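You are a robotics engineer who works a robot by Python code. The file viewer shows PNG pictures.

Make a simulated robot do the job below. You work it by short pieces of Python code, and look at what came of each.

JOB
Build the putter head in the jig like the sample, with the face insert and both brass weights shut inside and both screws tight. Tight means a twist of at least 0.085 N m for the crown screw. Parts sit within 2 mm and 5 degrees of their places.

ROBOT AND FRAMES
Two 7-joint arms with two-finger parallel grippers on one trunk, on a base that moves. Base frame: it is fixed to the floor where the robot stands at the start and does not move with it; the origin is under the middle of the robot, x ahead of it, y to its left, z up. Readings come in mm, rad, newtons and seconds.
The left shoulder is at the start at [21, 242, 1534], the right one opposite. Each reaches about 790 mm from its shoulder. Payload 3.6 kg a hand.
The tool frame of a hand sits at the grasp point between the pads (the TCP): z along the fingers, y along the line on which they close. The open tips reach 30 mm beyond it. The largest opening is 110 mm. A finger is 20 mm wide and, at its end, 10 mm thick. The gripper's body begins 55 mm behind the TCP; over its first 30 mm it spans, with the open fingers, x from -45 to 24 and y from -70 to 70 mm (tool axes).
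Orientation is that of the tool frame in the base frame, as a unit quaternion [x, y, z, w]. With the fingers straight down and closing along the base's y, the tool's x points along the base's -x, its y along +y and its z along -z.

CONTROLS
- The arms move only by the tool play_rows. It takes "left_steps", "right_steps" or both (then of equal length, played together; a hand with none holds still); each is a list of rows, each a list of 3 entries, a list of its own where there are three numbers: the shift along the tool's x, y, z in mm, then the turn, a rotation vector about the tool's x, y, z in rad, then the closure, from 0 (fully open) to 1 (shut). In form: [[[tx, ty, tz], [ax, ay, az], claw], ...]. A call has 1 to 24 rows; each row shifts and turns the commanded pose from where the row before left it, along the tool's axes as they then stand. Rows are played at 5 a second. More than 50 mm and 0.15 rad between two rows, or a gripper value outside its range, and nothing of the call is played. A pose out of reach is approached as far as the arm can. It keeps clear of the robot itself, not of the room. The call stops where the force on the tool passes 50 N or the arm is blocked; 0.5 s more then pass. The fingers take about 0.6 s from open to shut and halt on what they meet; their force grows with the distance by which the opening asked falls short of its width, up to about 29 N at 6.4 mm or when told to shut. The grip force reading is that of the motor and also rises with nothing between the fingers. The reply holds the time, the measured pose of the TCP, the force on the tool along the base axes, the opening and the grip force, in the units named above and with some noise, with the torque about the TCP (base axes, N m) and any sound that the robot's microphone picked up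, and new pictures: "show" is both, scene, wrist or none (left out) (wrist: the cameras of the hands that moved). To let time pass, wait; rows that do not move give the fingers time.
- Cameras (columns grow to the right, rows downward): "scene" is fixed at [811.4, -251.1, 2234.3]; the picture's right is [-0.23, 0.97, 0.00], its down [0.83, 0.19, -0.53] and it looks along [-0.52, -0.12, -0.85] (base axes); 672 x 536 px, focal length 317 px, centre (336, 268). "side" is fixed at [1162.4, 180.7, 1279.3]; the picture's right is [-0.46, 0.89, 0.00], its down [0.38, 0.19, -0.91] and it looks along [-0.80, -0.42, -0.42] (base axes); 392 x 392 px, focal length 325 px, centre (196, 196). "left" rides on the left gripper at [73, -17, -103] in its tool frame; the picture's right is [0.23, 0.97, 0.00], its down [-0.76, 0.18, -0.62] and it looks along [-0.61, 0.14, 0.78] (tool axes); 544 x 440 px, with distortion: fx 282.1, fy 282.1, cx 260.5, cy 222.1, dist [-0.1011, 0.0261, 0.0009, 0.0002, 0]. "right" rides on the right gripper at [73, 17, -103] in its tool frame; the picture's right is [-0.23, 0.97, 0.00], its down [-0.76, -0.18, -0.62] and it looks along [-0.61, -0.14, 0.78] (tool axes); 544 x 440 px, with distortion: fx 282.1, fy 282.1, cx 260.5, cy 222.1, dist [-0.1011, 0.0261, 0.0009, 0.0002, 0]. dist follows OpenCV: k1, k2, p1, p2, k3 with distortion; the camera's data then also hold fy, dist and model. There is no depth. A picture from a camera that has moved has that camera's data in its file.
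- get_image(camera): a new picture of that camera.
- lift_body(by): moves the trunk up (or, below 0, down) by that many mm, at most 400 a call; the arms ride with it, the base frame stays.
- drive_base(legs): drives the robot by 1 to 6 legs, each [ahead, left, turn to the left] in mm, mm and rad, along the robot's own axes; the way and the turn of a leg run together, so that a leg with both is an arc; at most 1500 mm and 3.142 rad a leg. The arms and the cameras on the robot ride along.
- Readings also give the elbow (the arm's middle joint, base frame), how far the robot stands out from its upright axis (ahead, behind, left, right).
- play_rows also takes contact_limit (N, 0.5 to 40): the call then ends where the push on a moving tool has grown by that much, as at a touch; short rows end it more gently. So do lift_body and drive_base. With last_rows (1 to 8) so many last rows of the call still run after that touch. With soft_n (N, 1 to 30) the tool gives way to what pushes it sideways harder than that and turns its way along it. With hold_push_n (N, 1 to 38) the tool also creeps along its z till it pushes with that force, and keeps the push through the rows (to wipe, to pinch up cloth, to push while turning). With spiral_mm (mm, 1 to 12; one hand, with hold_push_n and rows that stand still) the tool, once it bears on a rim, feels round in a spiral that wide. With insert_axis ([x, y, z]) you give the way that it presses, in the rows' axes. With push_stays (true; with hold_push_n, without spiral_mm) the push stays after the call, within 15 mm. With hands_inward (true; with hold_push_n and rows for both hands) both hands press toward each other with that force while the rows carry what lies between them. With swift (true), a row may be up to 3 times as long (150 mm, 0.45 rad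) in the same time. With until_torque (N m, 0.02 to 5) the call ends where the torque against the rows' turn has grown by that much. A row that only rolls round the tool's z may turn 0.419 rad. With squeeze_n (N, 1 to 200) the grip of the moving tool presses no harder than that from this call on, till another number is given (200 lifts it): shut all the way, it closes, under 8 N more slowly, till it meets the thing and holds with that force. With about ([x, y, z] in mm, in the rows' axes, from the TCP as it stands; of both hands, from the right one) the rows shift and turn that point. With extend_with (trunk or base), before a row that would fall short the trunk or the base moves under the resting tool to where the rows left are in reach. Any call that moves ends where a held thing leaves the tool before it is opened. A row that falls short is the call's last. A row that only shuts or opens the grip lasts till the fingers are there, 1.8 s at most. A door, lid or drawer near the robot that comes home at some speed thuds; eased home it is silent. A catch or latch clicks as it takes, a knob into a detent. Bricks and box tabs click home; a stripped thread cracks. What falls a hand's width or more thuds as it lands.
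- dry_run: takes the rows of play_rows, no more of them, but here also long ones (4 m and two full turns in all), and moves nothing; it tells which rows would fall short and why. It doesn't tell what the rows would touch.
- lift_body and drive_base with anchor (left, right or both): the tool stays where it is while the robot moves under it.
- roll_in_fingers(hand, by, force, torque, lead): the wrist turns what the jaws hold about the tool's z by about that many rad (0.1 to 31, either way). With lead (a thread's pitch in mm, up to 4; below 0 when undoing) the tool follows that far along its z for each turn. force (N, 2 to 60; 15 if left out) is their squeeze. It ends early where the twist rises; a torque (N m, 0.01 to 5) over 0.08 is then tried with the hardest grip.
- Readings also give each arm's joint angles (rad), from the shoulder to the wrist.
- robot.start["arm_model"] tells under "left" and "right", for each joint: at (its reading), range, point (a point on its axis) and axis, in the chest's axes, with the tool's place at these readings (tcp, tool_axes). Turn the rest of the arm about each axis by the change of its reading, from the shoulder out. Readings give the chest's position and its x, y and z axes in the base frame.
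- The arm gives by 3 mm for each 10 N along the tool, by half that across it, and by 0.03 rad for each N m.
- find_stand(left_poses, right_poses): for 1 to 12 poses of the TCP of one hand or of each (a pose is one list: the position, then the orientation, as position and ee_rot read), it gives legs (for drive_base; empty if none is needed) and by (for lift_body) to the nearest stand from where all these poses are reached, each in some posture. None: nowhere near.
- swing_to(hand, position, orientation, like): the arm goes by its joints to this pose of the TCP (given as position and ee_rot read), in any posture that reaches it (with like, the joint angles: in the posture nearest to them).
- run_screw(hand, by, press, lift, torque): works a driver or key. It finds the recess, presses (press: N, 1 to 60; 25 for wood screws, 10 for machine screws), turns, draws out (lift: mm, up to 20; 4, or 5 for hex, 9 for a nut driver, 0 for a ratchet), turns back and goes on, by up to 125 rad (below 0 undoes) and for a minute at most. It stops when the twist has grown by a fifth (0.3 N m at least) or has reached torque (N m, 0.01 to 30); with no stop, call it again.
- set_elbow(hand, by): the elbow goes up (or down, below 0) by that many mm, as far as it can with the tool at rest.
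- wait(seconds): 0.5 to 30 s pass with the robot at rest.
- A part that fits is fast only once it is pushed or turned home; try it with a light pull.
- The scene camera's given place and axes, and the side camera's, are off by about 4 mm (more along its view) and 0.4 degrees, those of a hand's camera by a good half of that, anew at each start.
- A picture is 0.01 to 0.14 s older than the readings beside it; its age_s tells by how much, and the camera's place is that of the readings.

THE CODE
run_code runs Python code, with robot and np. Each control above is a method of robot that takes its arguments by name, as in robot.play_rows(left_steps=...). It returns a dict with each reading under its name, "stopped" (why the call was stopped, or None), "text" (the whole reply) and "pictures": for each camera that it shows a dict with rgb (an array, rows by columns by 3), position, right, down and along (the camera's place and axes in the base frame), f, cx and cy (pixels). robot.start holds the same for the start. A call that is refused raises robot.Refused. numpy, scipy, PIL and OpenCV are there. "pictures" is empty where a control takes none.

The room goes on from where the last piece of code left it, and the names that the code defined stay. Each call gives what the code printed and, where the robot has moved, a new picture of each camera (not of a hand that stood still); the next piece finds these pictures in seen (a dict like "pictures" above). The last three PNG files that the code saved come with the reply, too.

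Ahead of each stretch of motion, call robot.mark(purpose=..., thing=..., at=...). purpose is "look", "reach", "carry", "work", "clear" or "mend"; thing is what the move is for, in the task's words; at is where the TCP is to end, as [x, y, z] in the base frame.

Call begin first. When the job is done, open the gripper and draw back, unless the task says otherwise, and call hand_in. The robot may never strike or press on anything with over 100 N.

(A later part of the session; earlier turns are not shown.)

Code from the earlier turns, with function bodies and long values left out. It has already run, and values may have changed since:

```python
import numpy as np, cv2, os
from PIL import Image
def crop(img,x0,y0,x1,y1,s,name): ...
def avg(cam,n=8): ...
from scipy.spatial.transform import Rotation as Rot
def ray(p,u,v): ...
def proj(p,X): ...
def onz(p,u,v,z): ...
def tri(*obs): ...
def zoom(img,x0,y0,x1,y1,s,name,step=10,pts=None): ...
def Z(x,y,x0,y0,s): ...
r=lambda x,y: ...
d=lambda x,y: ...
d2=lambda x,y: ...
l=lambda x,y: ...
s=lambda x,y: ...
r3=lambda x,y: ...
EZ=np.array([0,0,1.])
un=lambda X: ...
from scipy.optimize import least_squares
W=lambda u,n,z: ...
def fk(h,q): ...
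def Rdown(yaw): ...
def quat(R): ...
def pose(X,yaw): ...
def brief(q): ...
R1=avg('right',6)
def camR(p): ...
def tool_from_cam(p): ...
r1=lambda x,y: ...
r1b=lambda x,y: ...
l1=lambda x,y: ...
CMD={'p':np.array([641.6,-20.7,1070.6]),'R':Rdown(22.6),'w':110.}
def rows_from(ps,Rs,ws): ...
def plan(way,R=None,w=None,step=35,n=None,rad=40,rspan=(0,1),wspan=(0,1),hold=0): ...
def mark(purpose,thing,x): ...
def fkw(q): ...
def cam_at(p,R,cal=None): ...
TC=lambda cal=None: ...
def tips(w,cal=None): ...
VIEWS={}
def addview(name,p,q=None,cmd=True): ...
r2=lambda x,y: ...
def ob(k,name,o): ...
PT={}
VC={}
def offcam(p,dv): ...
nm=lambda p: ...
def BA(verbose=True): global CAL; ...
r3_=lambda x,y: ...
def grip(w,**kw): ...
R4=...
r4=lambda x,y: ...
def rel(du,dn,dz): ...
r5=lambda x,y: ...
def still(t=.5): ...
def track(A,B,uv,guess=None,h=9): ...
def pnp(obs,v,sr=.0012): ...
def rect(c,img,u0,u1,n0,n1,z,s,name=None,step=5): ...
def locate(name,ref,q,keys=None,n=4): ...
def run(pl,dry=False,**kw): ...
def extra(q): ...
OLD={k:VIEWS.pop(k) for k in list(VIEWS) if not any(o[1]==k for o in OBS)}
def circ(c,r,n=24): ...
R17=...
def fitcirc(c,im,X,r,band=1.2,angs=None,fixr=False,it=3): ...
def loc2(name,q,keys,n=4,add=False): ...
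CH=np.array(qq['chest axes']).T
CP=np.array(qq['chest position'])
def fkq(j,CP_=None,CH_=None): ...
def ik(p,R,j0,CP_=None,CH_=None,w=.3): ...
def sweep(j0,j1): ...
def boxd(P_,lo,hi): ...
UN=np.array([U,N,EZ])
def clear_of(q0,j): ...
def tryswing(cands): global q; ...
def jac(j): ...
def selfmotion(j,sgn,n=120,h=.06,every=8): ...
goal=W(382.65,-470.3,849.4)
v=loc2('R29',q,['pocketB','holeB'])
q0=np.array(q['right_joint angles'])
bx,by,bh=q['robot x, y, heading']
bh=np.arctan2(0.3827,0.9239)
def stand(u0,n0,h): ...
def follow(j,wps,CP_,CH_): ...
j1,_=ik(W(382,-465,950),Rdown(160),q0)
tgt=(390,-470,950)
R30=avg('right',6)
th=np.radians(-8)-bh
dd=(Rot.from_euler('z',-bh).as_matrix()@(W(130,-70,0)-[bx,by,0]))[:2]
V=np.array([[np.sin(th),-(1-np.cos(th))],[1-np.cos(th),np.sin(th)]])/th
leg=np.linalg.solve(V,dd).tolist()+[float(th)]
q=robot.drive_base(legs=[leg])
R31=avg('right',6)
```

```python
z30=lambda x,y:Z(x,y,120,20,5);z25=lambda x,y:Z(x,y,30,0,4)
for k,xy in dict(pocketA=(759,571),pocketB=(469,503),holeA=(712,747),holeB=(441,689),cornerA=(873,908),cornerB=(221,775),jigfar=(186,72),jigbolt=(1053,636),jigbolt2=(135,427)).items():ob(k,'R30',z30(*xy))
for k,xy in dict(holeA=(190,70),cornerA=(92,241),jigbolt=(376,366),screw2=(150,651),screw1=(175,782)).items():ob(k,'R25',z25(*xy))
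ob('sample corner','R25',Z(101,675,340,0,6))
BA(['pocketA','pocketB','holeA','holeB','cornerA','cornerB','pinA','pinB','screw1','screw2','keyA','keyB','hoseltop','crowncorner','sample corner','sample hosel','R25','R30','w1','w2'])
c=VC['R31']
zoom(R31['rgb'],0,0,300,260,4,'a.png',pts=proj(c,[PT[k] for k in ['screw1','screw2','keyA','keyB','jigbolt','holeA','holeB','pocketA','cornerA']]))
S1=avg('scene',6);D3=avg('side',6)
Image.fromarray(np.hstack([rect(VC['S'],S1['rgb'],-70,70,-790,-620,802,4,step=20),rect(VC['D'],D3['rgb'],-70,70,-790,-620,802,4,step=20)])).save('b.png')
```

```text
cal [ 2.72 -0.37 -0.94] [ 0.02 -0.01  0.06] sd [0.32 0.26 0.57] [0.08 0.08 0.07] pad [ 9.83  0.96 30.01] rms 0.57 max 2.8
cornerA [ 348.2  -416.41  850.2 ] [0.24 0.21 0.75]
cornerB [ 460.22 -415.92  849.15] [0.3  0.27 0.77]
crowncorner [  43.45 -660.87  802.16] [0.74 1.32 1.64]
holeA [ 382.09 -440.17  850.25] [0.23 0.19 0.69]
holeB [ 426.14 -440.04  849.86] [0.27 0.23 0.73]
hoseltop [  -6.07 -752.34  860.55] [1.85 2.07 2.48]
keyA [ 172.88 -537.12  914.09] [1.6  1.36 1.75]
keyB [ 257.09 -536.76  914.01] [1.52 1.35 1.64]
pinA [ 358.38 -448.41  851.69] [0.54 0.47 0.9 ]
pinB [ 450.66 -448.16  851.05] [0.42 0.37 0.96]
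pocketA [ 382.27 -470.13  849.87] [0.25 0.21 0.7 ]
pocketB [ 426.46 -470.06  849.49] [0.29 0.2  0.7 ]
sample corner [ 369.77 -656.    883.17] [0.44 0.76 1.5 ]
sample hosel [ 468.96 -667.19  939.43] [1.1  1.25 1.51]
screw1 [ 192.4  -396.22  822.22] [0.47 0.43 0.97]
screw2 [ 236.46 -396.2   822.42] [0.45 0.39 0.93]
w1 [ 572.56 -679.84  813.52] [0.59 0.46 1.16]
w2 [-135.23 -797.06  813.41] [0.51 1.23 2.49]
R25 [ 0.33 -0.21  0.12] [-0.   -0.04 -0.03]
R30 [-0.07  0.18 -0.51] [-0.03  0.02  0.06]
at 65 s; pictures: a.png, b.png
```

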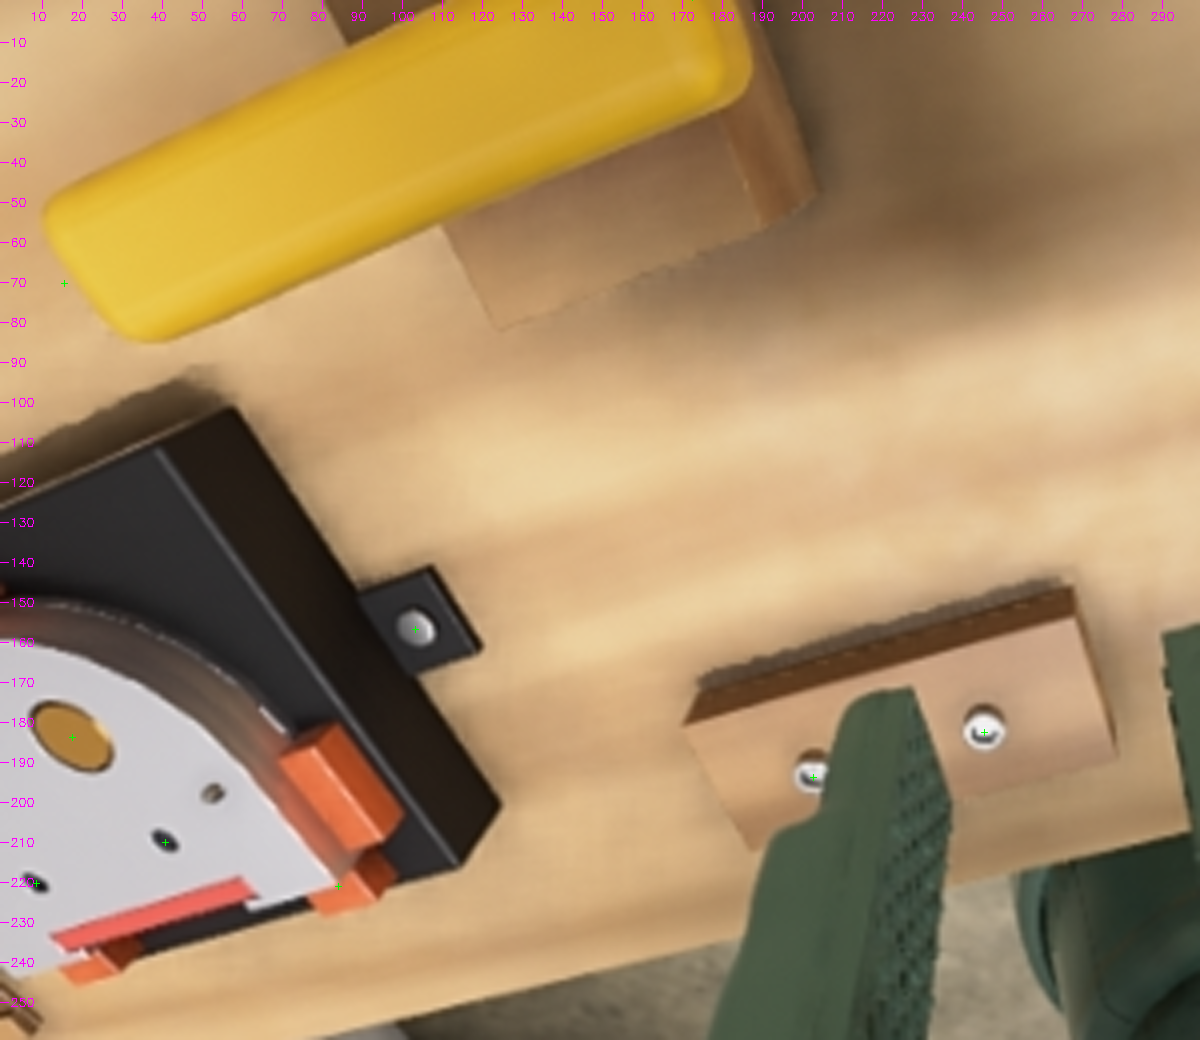

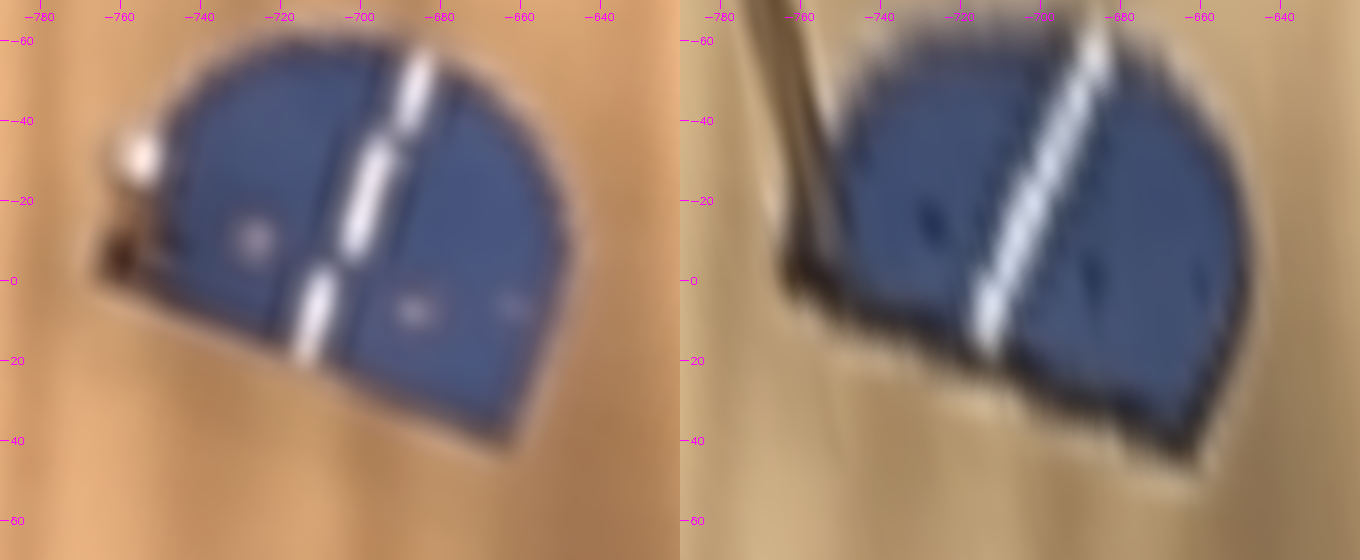

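```python
z31=lambda x,y:Z(x,y,0,0,4)
for k,xy in dict(screw1=(984,732),jigbolt=(416,629),holeA=(165,841),pocketA=(71,736),cornerA=(338,886)).items():ob(k,'R31',z31(*xy))
CMD['p']=VIEWS['R31']['p'].copy();CMD['R']=VIEWS['R31']['R'].copy()
tgt=(-6,-752.5,910)
pl=plan([(40,-660,955),tgt],R=-25,rspan=(0,1),rad=90);run(pl,dry=True);print(max(np.linalg.norm(x[1]) for x in rows_from(*pl)))
mark('reach','crown',tgt)
q=run(pl);print(q['right_joint angles'])
R32=avg('right',6);addview('R32',R32,q,False)
c=cam_at(VIEWS['R32']['p'],VIEWS['R32']['R'])
zoom(R32['rgb'],150,0,370,220,5,'a.png',pts=proj(c,[PT['hoseltop'],PT['crowncorner']]))
```

```text
24 every row is in reach
0.13253084146861444
t 71.0 stop None | un [  -7.14 -752.91  912.  ] yaw -25.07 tilt(u,n) -0.16 0.33 F [ 0.34 -0.58 -0.3 ] M [0.01, -0.01, 0.04] w 31.5 g 0.2
[0.93, 1.433, -1.403, 1.325, 1.95, -1.211, 0.513]
at 71 s; pictures: scene, right, side, a.png
```

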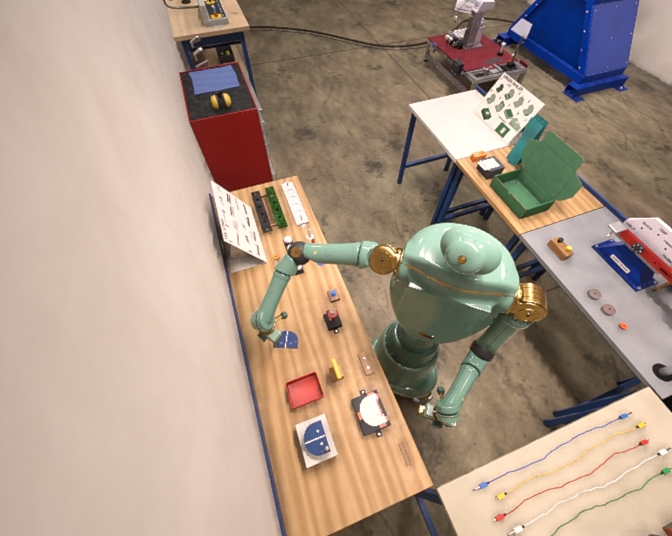

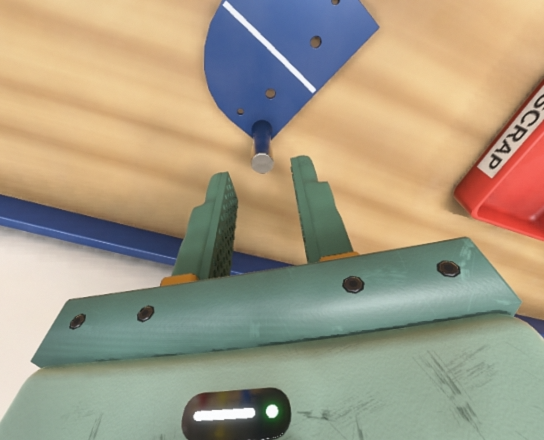

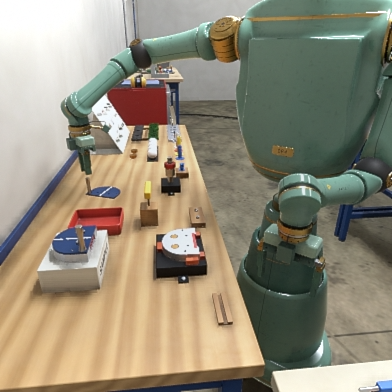

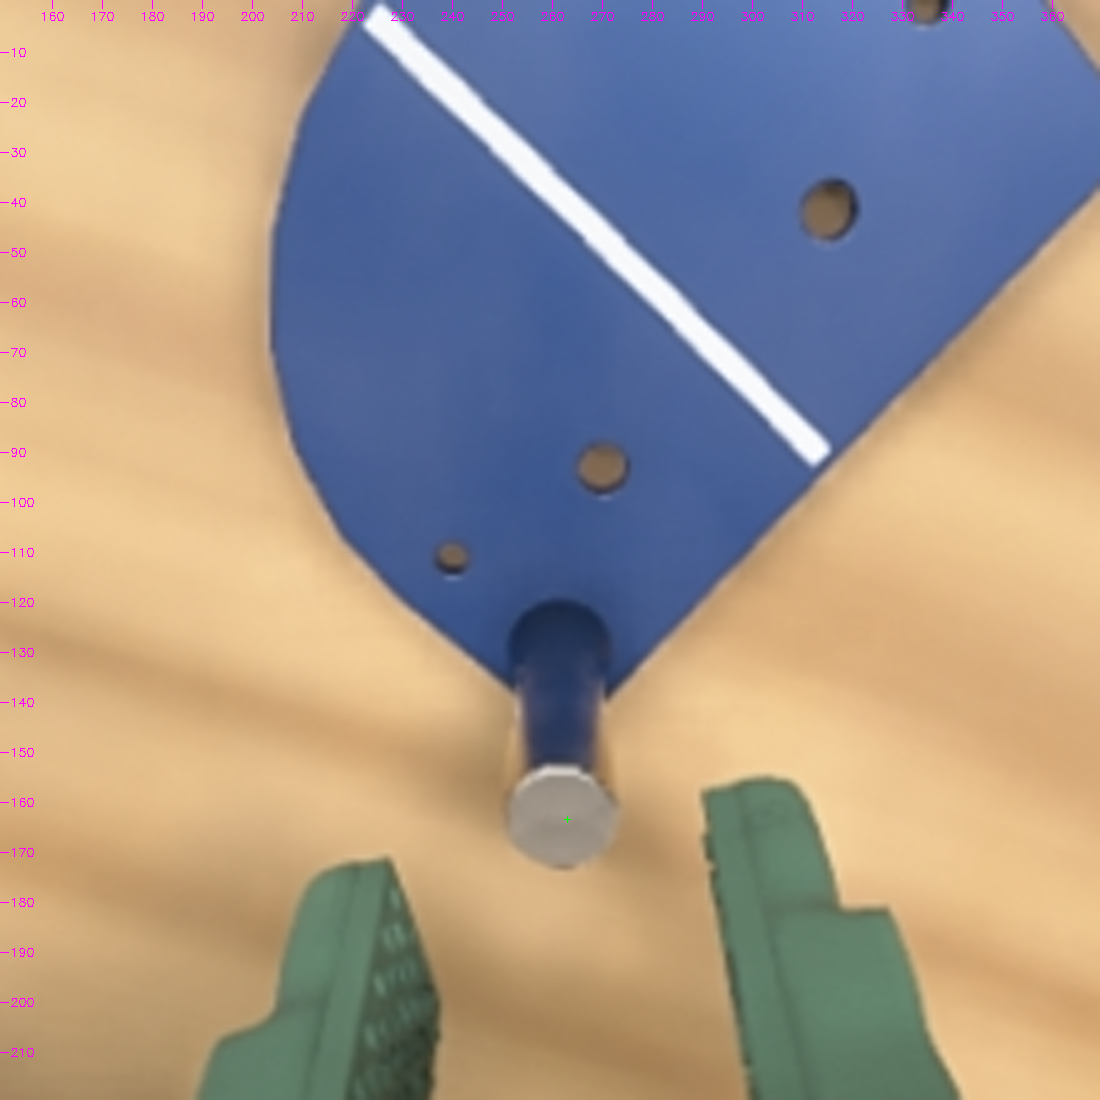

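```python
z32=lambda x,y:Z(x,y,150,0,5)
ob('hoseltop','R32',z32(562,820));ob('crowncorner','R32',(379.5,26.3))
BA(['hoseltop','crowncorner','R32','R31','screw1']);c=VC['R32'];ZC=802.3
CR={}
for k,xy,r_ in [('hA',(829,209),4),('hB',(604,468),4),('dB',(452,558),2.7)]:
    X,r_,e=fitcirc(c,R32,onz(c,*z32(*xy),ZC),r_,1);CR[k]=X;print(k,un(X),r_,e)
print(np.linalg.norm(CR['hA']-CR['hB']),np.degrees(np.arctan2(*un(CR['hB']-CR['hA'])[1::-1])))
X,r_,e=fitcirc(c,R32,onz(c,*z32(560,650),ZC),8,1.5,angs=np.arange(90,220,5));print('collar',un(X),r_,e)
Xh,r_,e=fitcirc(c,R32,PT['hoseltop'],6.5,1);print('top',un(Xh),r_,e)
print(un(VIEWS['R32']['pf']))
```

```text
cal [ 2.71 -0.39 -0.96] [ 0.02 -0.    0.04] sd [0.3  0.23 0.56] [0.07 0.08 0.06] pad [ 9.83  0.97 30.02] rms 0.56 max 2.9
  outlier cornerA L0 [-1.01 -0.34]
crowncorner [  43.41 -661.32  801.9 ] [0.45 0.47 1.  ]
hoseltop [  -6.57 -752.81  860.07] [0.68 0.68 1.57]
screw1 [ 192.42 -396.32  822.2 ] [0.35 0.34 0.82]
R31 [ 0.04  0.02 -0.02] [-0.   -0.01  0.02]
R32 [-0.02  0.09 -0.02] [0. 0. 0.]
hA [   7.64 -683.82  802.3 ] 3.7829445307511085 0.09826783038978193
hB [  -9.31 -725.1   802.3 ] 3.5270947017625622 0.09580274025931912
dB [ -26.41 -744.46  802.3 ] 2.349083536141302 0.0642865034774307
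44.621947380934635 -112.31302399035224
collar [  -6.77 -752.69  802.3 ] 8.029913725396872 0.05399343577890647
top [  -6.68 -752.5   860.07] 6.939484041926344 0.17402049988990065
[  -6.51 -752.23  911.23]
at 71 s; pictures: none, as the robot has not moved
```

```python
CMD['p']=VIEWS['R32']['pf'].copy();CMD['R']=VIEWS['R32']['R'].copy()
tgt=(-6.7,-752.6,862)
mark('reach','crown',tgt)
q=run(plan([tgt],R=-25,w=24,n=4))
R33=avg('right',4);addview('R33',R33,q,False)
q=grip(0,squeeze_n=200)
R34=avg('right',6);addview('R34',R34,q,False)
c=cam_at(VIEWS['R34']['p'],VIEWS['R34']['R'])
zoom(R34['rgb'],160,0,430,220,4,'a.png',pts=proj(c,list(CR.values())+[PT['crowncorner']]))
print(un(VIEWS['R34']['p']),np.degrees(un(VIEWS['R34']['R'][:,2])))
```

```text
t 72.3 stop None | un [  -7.2  -753.36  860.8 ] yaw -25.07 tilt(u,n) 0.32 -0.17 F [ 0.17  0.25 -0.1 ] M [0.0, 0.03, -0.04] w 25.9 g 0.2
t 72.8 stop None | un [  -6.95 -753.16  860.9 ] yaw -25.07 tilt(u,n) 0.32 -0.17 F [ 0.28 -0.3  -0.1 ] M [-0.01, 0.02, -0.02] w 13.1 g 29.1
    right_mean force: [0.09, 0.11, 0.02]
[  -6.53 -752.91  860.24] [  0.41  -0.24 -57.29]
at 73 s; pictures: scene, right, side, a.png
```

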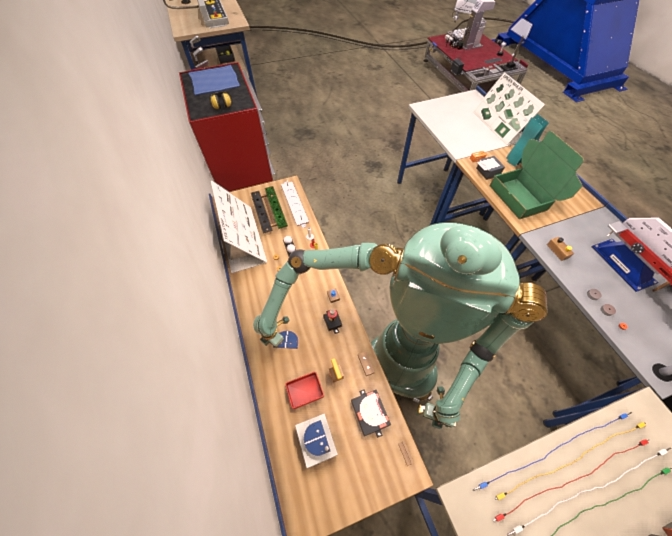

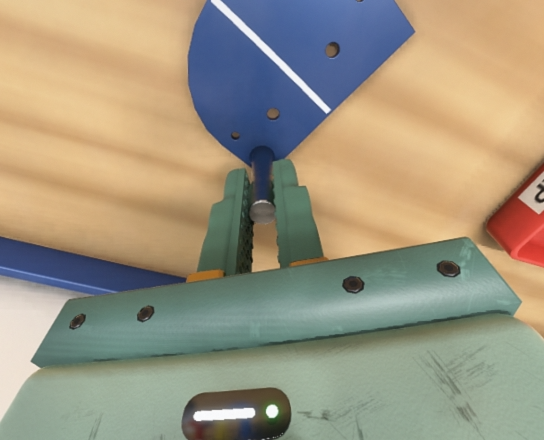

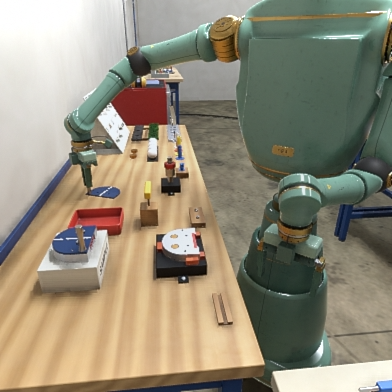

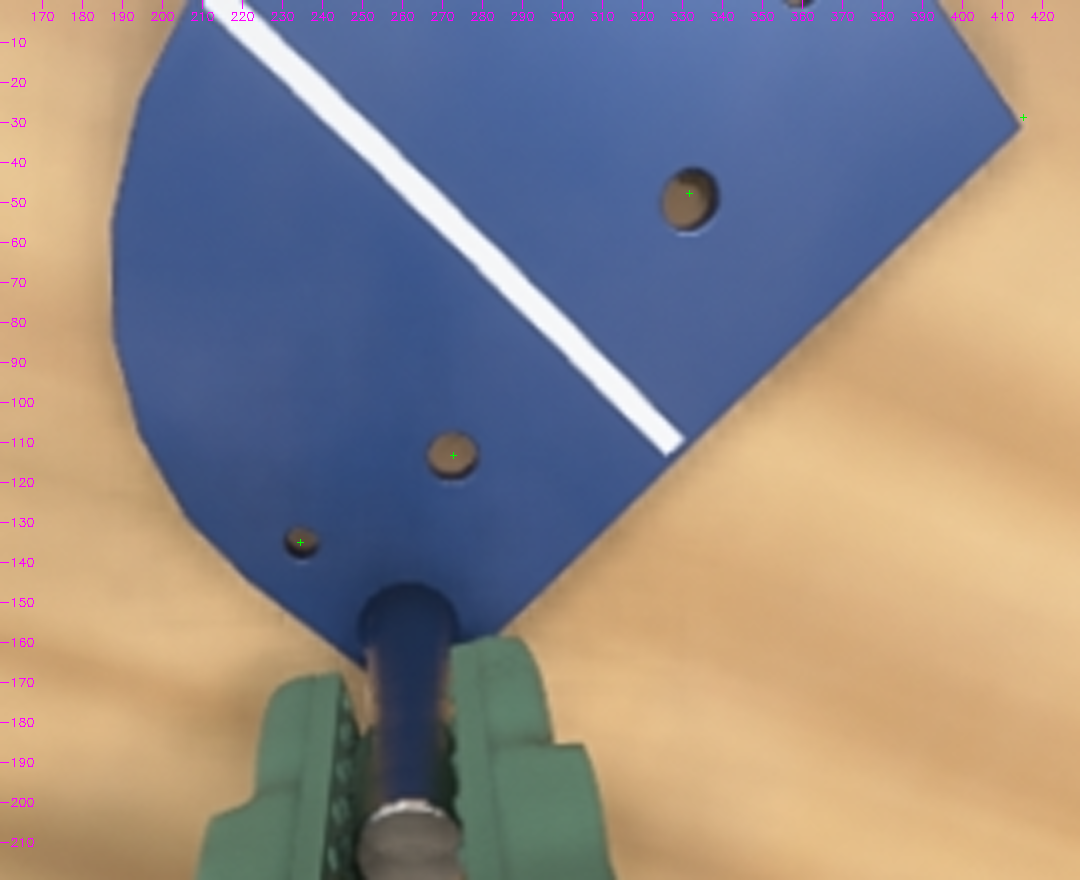

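```python
v=VIEWS['R34'];CMD['p']=(v['p']+VIEWS['R33']['p'])/2;CMD['R']=v['R'].copy()
Rt=Rot.from_euler('z',112.8,degrees=True).as_matrix()@v['R']
tgt=(450.5,-427.2,923)
pl=plan([(-5,-751,1005),(450.5,-427.2,1005),tgt],R=Rt,rspan=(.08,.9),rad=110,n=24);run(pl,dry=True)
print(max(np.linalg.norm(x[1]) for x in rows_from(*pl)),max(np.linalg.norm(x[0]) for x in rows_from(*pl)))
crp=np.array([v['R'].T@(W(x,y,798.5)-v['p']) for x,y in [(43,-661),(0,-765),(-35,-752),(-60,-715),(-55,-680),(-20,-648),(10,-648),(20,-713),(-10,-700)]])
P_=np.vstack([(p_+crp@R_.T)@UN.T for p_,R_ in zip(pl[0],pl[1])])
cl=[boxd(P_,(170,-546,860),(260,-528,915)),boxd(P_,(462,-676,800),(478,-660,941))];print(cl)
if min(cl)>20:
    mark('carry','crown',tgt)
    q=run(pl);print(q['right_joint angles'])
    R35=avg('right',8);addview('R35',R35,q,False);D4=avg('side',6)
    c=cam_at(VIEWS['R35']['p'],VIEWS['R35']['R'])
    zoom(R35['rgb'],120,0,450,230,4,'a.png',pts=proj(c,[PT[k] for k in ['jigfar','jigbolt','jigbolt2','cornerA','holeA','holeB','pinB']]))
    zoom(D4['rgb'],145,195,220,290,10,'b.png')
```

```text
24 every row is in reach
0.1256114692656576 38.17721391663981
[np.float64(28.261254134052137), np.float64(160.22375875510477)]
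t 78.0 stop None | un [ 450.55 -426.09  921.1 ] yaw 87.89 tilt(u,n) 0.05 0.36 F [-0.5   0.33 -0.4 ] M [0.05, -0.02, 0.05] w 13.1 g 28.5
[1.159, 0.288, -1.436, 1.379, 1.677, -1.777, -0.031]
at 78 s; pictures: scene, right, side, a.png, b.png
```

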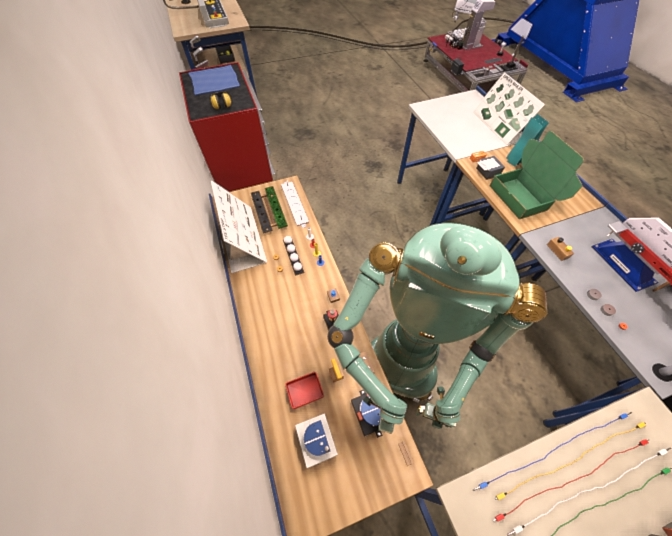

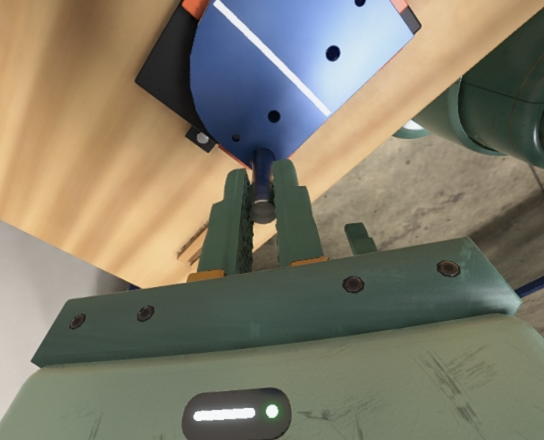

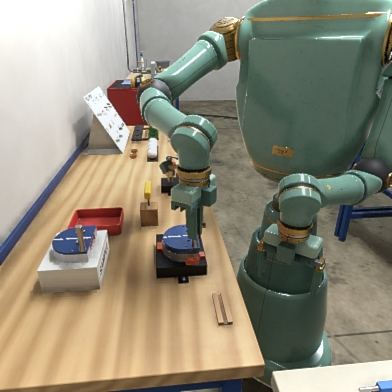

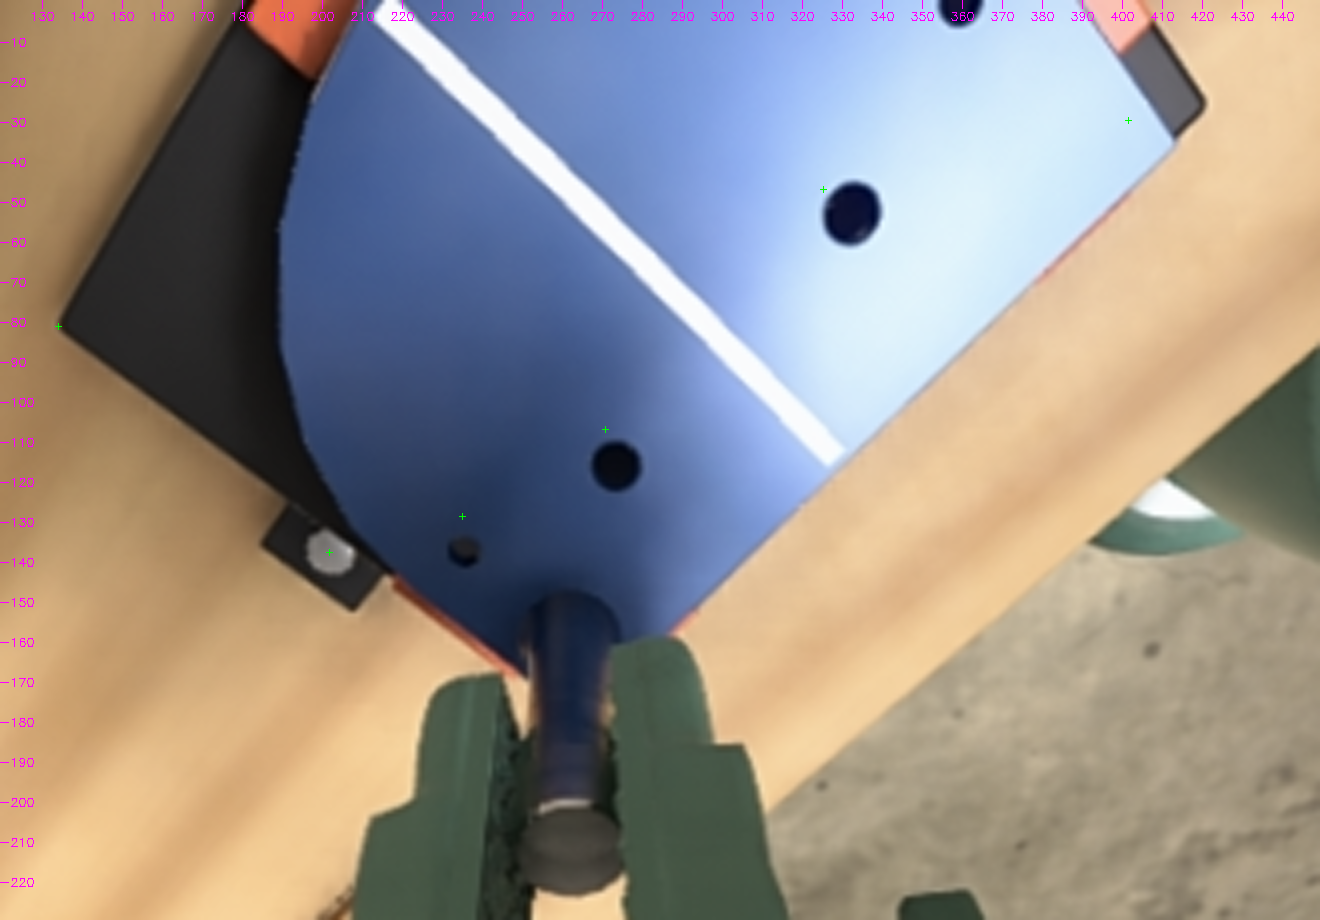

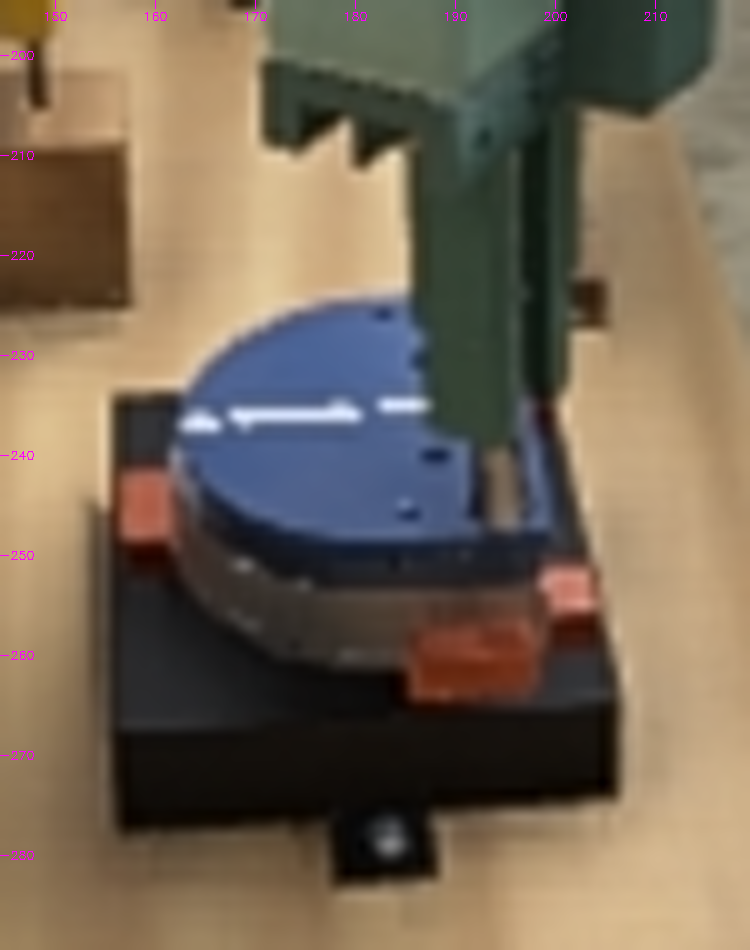

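```python
def crown_feats(im,guess):
    o={};tc=TC()
    for k,r_ in [('hA',3.7),('hB',3.7),('dB',2.4)]:
        X,rr,e=fitcirc(tc,im,onz(tc,*guess[k],58),r_,.8);o[k]=proj(tc,X)[0];print(k,o[k],round(rr,2),round(e,2))
    return o
f34=crown_feats(R34,{k:Z(*xy,160,0,4) for k,xy in dict(hA=(689,199),hB=(453,456),dB=(301,542)).items()})
f35=crown_feats(R35,{k:Z(*xy,120,0,4) for k,xy in dict(hA=(852,213),hB=(616,466),dB=(464,551)).items()})
f34['cA']=np.array(Z(1022,126,160,0,4));f35['cA']=np.array(Z(1179,143,120,0,4))
a_=[cv2.resize(x['rgb'][y0:y0+h,x0:x0+w_],None,fx=10,fy=10,interpolation=cv2.INTER_CUBIC) for x in (R34,R35) for x0,y0,w_,h in [(395,15,30,40),(318,32,30,40),(258,95,30,40),(247,190,30,40)]]
Image.fromarray(np.vstack([np.hstack(a_[:4]),np.hstack(a_[4:])])).save('a.png')
v=VIEWS['R34'];c=cam_at(v['p'],v['R'])
G={k:onz(c,*uv,802.5) for k,uv in f34.items()}
for k in G:print(k,un(G[k]))
print([np.linalg.norm(G[a_]-G[b_]).round(2) for a_,b_ in [('hA','hB'),('hB','dB'),('hB','cA'),('hA','dB')]],[np.linalg.norm((PT[a_]-PT[b_])[:2]).round(2) for a_,b_ in [('holeA','holeB'),('holeB','pinB'),('holeB','cornerA'),('holeA','pinB')]])
Image.fromarray(np.hstack([rect(VC[n_],im['rgb'],345,465,-460,-432,850,9) for n_,im in [('R4',R4),('R17',R17),('R30',R30),('R1',R1)]])).save('b.png')
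```

```text
hA [332.17  49.43] 3.67 0.05
hB [272.73 113.91] 3.43 0.1
dB [234.9  135.53] 2.41 0.06
hA [332.52  53.04] 3.67 0.04
hB [273.56 116.16] 3.56 0.05
dB [235.5  137.42] 2.42 0.09
hA [   8.05 -684.38  802.5 ]
hB [  -9.26 -725.4   802.5 ]
dB [ -26.22 -744.54  802.5 ]
cA [  43.63 -662.3   802.5 ]
[np.float64(44.52), np.float64(25.57), np.float64(82.33), np.float64(69.23)] [np.float64(44.07), np.float64(25.83), np.float64(81.49), np.float64(69.05)]
at 78 s; pictures: a.png, b.png
```

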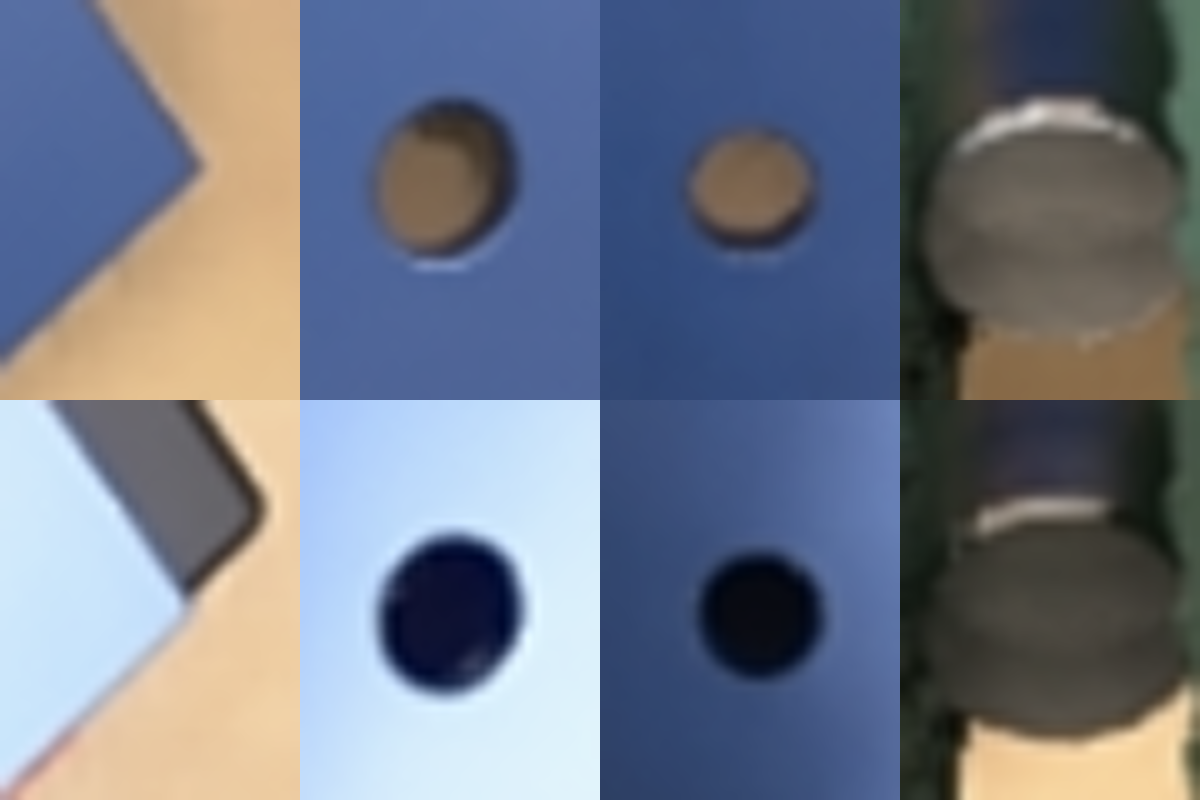

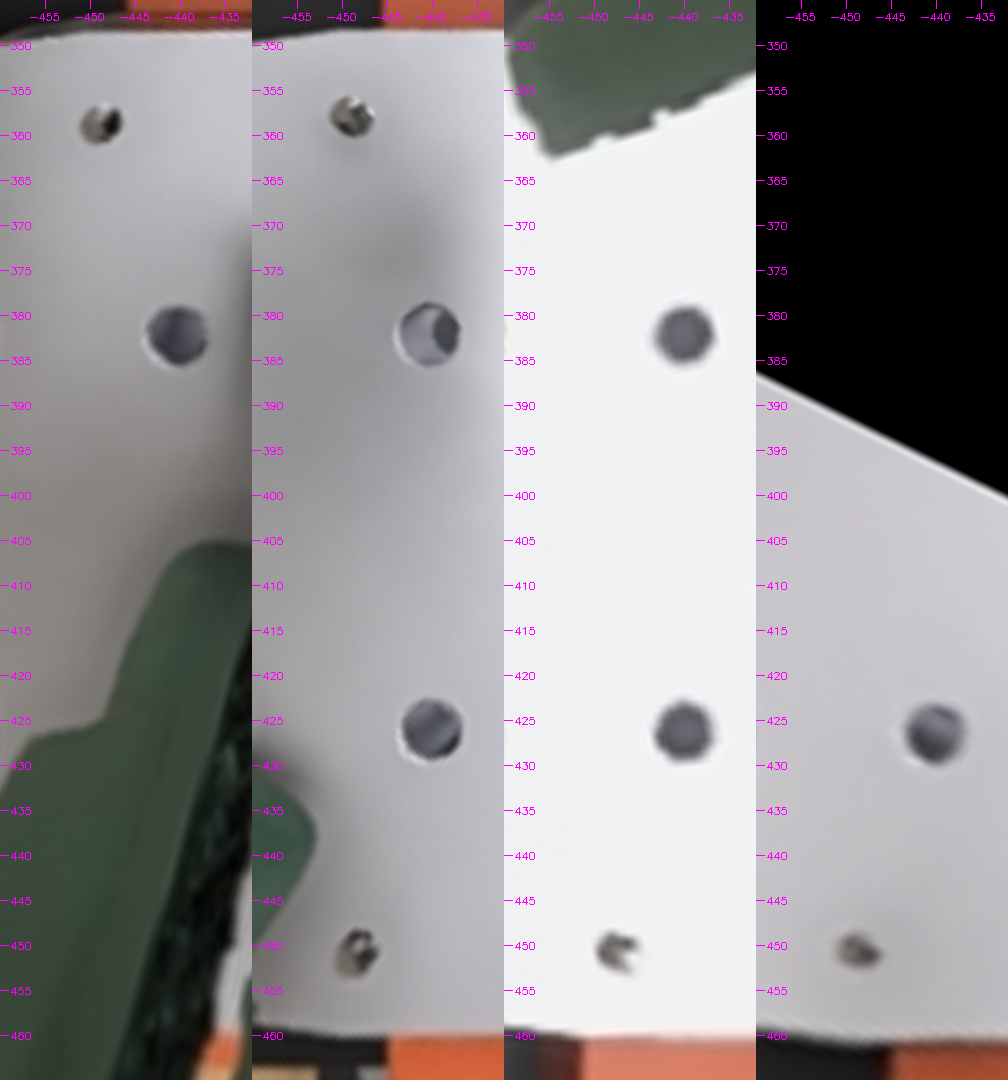

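```python
f34['cA']=np.array(Z(205,167,395,15,10));f35['cA']=np.array(Z(193,205,395,15,10))
CM=dict(hA=[-22,0,0],hB=[22,0,0],dB=[46,-8,0],cA=[-56,24,0])
v=VIEWS['R34'];c=cam_at(v['p'],v['R'])
def f(x):
    R=Rot.from_euler('z',x[3]).as_matrix();return np.concatenate([proj(c,x[:3]+R@CM[k])[0]-f34[k] for k in CM])
so=least_squares(f,[*(G['hA']+G['hB'])/2,np.radians(33.4-112.8)]);print(un(so.x[:3]),np.degrees(so.x[3])-33.4,so.fun)
Rc0=v['R'].T@Rot.from_euler('z',so.x[3]).as_matrix();pc0=v['R'].T@(so.x[:3]-v['p']);res34=so.fun.reshape(-1,2)
PIV=np.array([0,0,14.])
def crown_in_hand(ff):
    def T(x):
        D_=Rot.from_rotvec(x[3:]).as_matrix();return D_@(pc0-PIV)+PIV+x[:3],D_@Rc0
    def f(x):
        p,R=T(x);return np.concatenate([(proj(TC(),p+R@CM[k])[0]-ff[k]-res34[i])/.25 for i,k in enumerate(CM) if k in ff]+[x/np.array([.35,.1,.25,.006,.05,.02])])
    so=least_squares(f,np.zeros(6),x_scale='jac');print('slip',so.x[:3],np.degrees(so.x[3:]),so.fun.round(1));return T(so.x)
pc,Rc=crown_in_hand(f35)
z35=lambda x,y:Z(x,y,120,0,4)
for k,xy in dict(jigfar=(58,326),jigbolt2=(330,553),jigA=(1208,104),ear1=(260,545),ear2=(353,612),or1=(247,26)).items():ob(k,'R35',z35(*xy))
ob('jigA','R31',z31(461,866));ob('jigA','R25',z25(91,286));ob('jigA','R0',r(498,125))
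ob('ear1','R30',z30(88,346));ob('ear2','R30',z30(87,477));ob('or1','R30',z30(577,207))
BA(['jigfar','jigA','ear1','ear2','or1','jigbolt2','holeA','holeB','R35'])
JO=(PT['holeA']+PT['holeB'])/2;JO[2]=849.9;JR=Rot.from_euler('z',33.4+.15,degrees=True).as_matrix()
v=VIEWS['R35'];Rw=v['Rf']@Rc;pw=v['pf']+v['Rf']@pc
print('crown now',un(pw),np.degrees(Rot.from_matrix(JR.T@Rw).as_rotvec()),'dA',un(pw+Rw@[-46,-8,0]),'dB',un(pw+Rw@[46,-8,0]),'goal',un(JO+JR@[-46,-8,0]),un(JO+JR@[46,-8,0]))
Rg=JR@Rc.T;pg=JO+EZ*5-Rg@pc;print('tool goal',un(pg),'now',un(v['pf']),np.degrees(Rot.from_matrix(v['Rf'].T@Rg).as_rotvec()))
```

```text
[  -0.94 -704.68  803.94] -112.94870757499064 [-0.16  0.15 -0.04 -0.1   0.08 -0.03  0.13 -0.03]
slip [-0.19 -0.   -0.07] [ 0.02 -1.78  0.28] [-0.7 -1.5 -0.5  0.   1.   0.2  0.3  1.  -0.5 -0.  -0.3  0.1 -0.6  0.2]
cal [ 2.77 -0.44 -0.99] [-0.01 -0.02  0.05] sd [0.29 0.22 0.56] [0.07 0.07 0.06] pad [ 9.84  0.98 30.03] rms 0.56 max 2.8
ear1 [ 498.68 -467.19  803.18] [0.29 0.26 0.8 ]
ear2 [ 498.74 -443.58  802.13] [0.28 0.27 0.81]
holeA [ 382.11 -440.22  850.05] [0.21 0.18 0.65]
holeB [ 426.2  -440.08  849.71] [0.25 0.22 0.7 ]
jigA [ 332.76 -401.4   828.99] [0.28 0.27 0.72]
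jigbolt2 [ 488.92 -455.71  806.68] [0.25 0.25 0.74]
jigfar [ 476.25 -515.15  827.31] [0.32 0.23 0.76]
or1 [ 418.88 -511.43  840.12] [0.29 0.26 1.2 ]
R35 [-0.13  0.03  0.33] [ 0.01 -0.01 -0.03]
crown now [ 404.2  -438.53  863.82] [ 1.42 -0.99 -0.43] dA [ 358.17 -446.3   862.84] dB [ 450.15 -446.76  864.41] goal [ 358.18 -448.27  849.9 ] [ 450.18 -448.03  849.9 ]
tool goal [ 450.86 -426.18  911.13] now [ 450.02 -426.32  921.18] [ 0.02  1.73 -0.42]
at 78 s; pictures: none, as the robot has not moved
```

```python
pc,Rc=crown_in_hand(f35)
mark('carry','crown',tuple(un(pg)))
dR=v['Rf'].T@Rg;dp=pg+EZ*5.6-v['pf']
q=run(plan([tuple(un(CMD['p']+dp))],R=CMD['R']@dR,n=2))
def crown_state(name,q):
    v=locate(name,'R35',q,n=6);OLD[name]=VIEWS.pop(name);im=v['img']
    ff={k:track(R35,im,f35[k],h=9 if k!='dB' else 6)[0] for k in ['hA','hB','dB']}
    p_,R_=crown_in_hand(ff);Rw=v['Rf']@R_;pw=v['pf']+v['Rf']@p_
    print('crown',un(pw),np.degrees(Rot.from_matrix(JR.T@Rw).as_rotvec()),'errA',un(JO+JR@[-46,-8,0]-pw-Rw@[-46,-8,-5]),'errB',un(JO+JR@[46,-8,0]-pw-Rw@[46,-8,-5]));return v,pw,Rw
v,pw,Rw=crown_state('R36',q)
zoom(v['img']['rgb'],200,0,400,170,6,'a.png')
```

```text
slip [-0.2  -0.   -0.08] [ 0.01 -1.74  0.28] [-0.7 -1.5 -0.5  0.   1.   0.2  0.2  1.  -0.6 -0.  -0.3  0.  -0.6  0.2]
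t 78.8 stop None | un [ 450.09 -426.62  917.9 ] yaw 88.38 tilt(u,n) -1.09 -1.02 F [-1.2   0.91 -0.1 ] M [0.04, -0.03, -0.01] w 13.1 g 29.0
R36 6 [ 450.8  -425.67  917.92]
slip [-0.01 -0.    0.04] [-0.03 -2.21  0.54] [ 0.3  0.2 -0.3 -1.   0.   0.9 -0.  -0.   0.1 -0.1 -0.8  0.5]
crown [ 404.03 -439.29  861.36] [ 0.39 -0.16 -0.25] errA [ 0.14 -1.09 -6.28] errB [ 0.14 -0.69 -6.53]
at 79 s; pictures: scene, right, side, a.png
```

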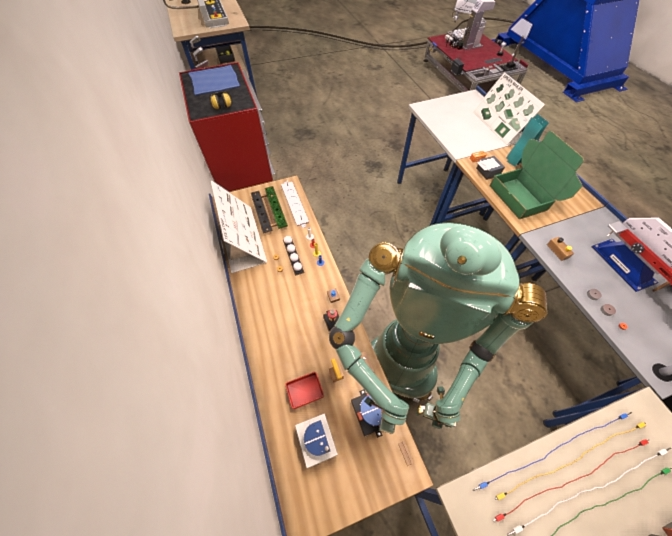

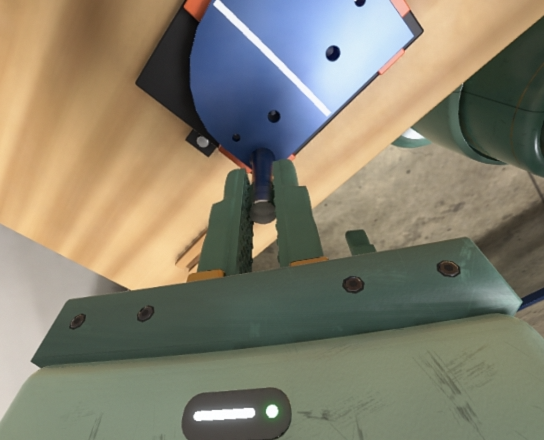

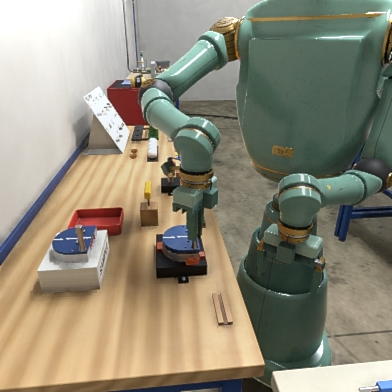

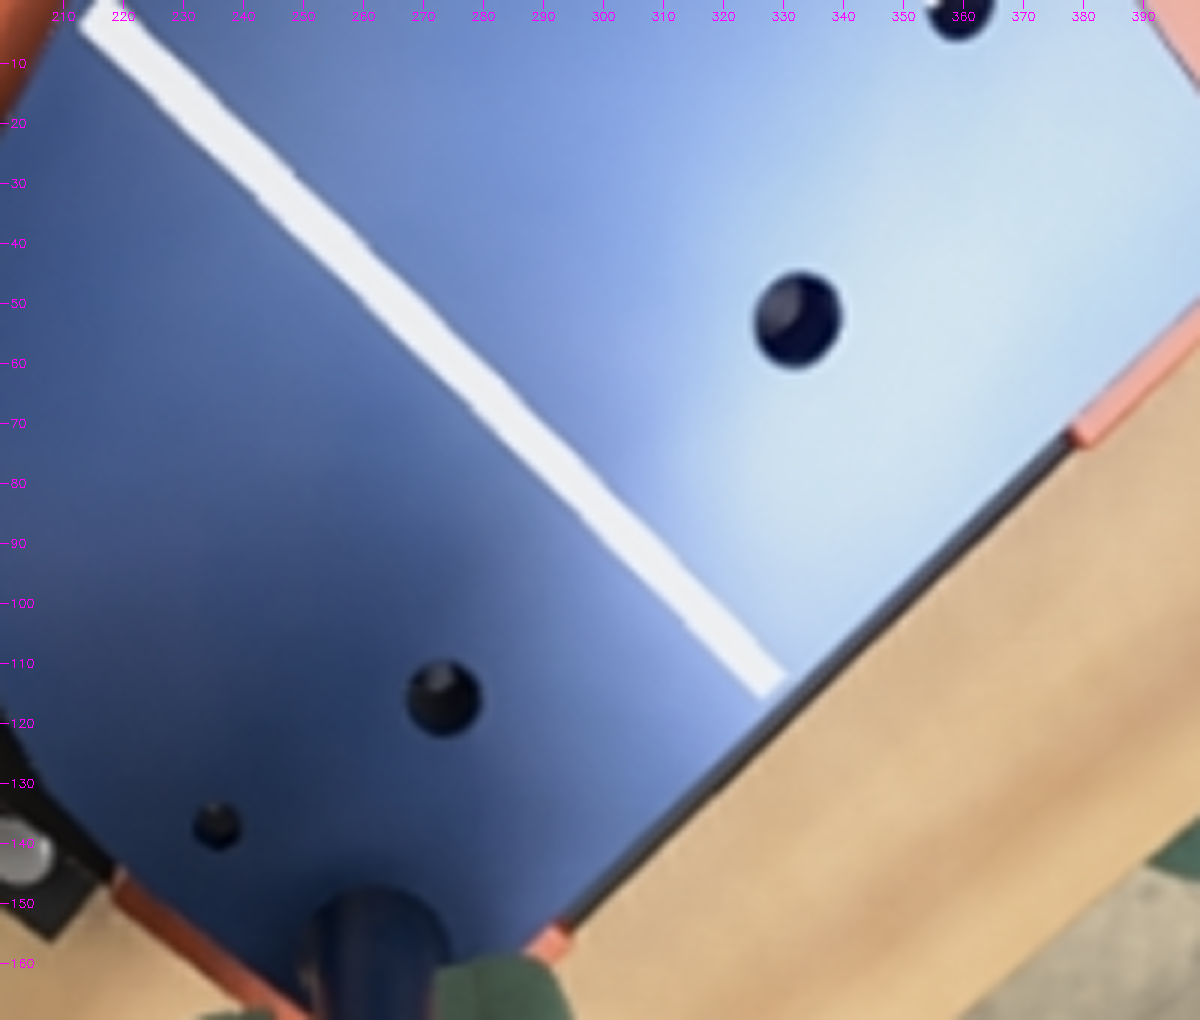

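```python
p0=CMD['p']+W(.1,-.75,0)
Rn=Rot.from_euler('z',.1,degrees=True).as_matrix()@CMD['R']
q=run(([p0+EZ*z for z in(-.7,-2,-3.5,-5,-6.5,-7.6)],[Rn]*6,[0]*6),contact_limit=6)
v,pw,Rw=crown_state('R37',q)
zoom(v['img']['rgb'],200,0,400,170,6,'a.png')
D5=avg('side',6);zoom(D5['rgb'],145,195,220,290,10,'b.png')
```

```text
t 80.3 stop None | un [ 450.73 -426.92  911.8 ] yaw 88.38 tilt(u,n) -0.95 -1.11 F [ 0.   -0.36  3.2 ] M [0.04, -0.06, 0.03] w 13.1 g 29.1
R37 6 [ 451.23 -426.47  911.52]
slip [0.38 0.09 0.16] [-0.32 -2.73  0.46] [ 1.8 -0.8 -5.5  2.9  2.5 -1.3  1.1  0.9  0.6 -0.9 -1.   0.4]
crown [ 404.27 -440.02  854.64] [ 0.95 -0.26 -0.17] errA [-0.11 -0.36  0.61] errB [-0.11 -0.08  0.19]
at 80 s; pictures: scene, right, side, a.png, b.png
```

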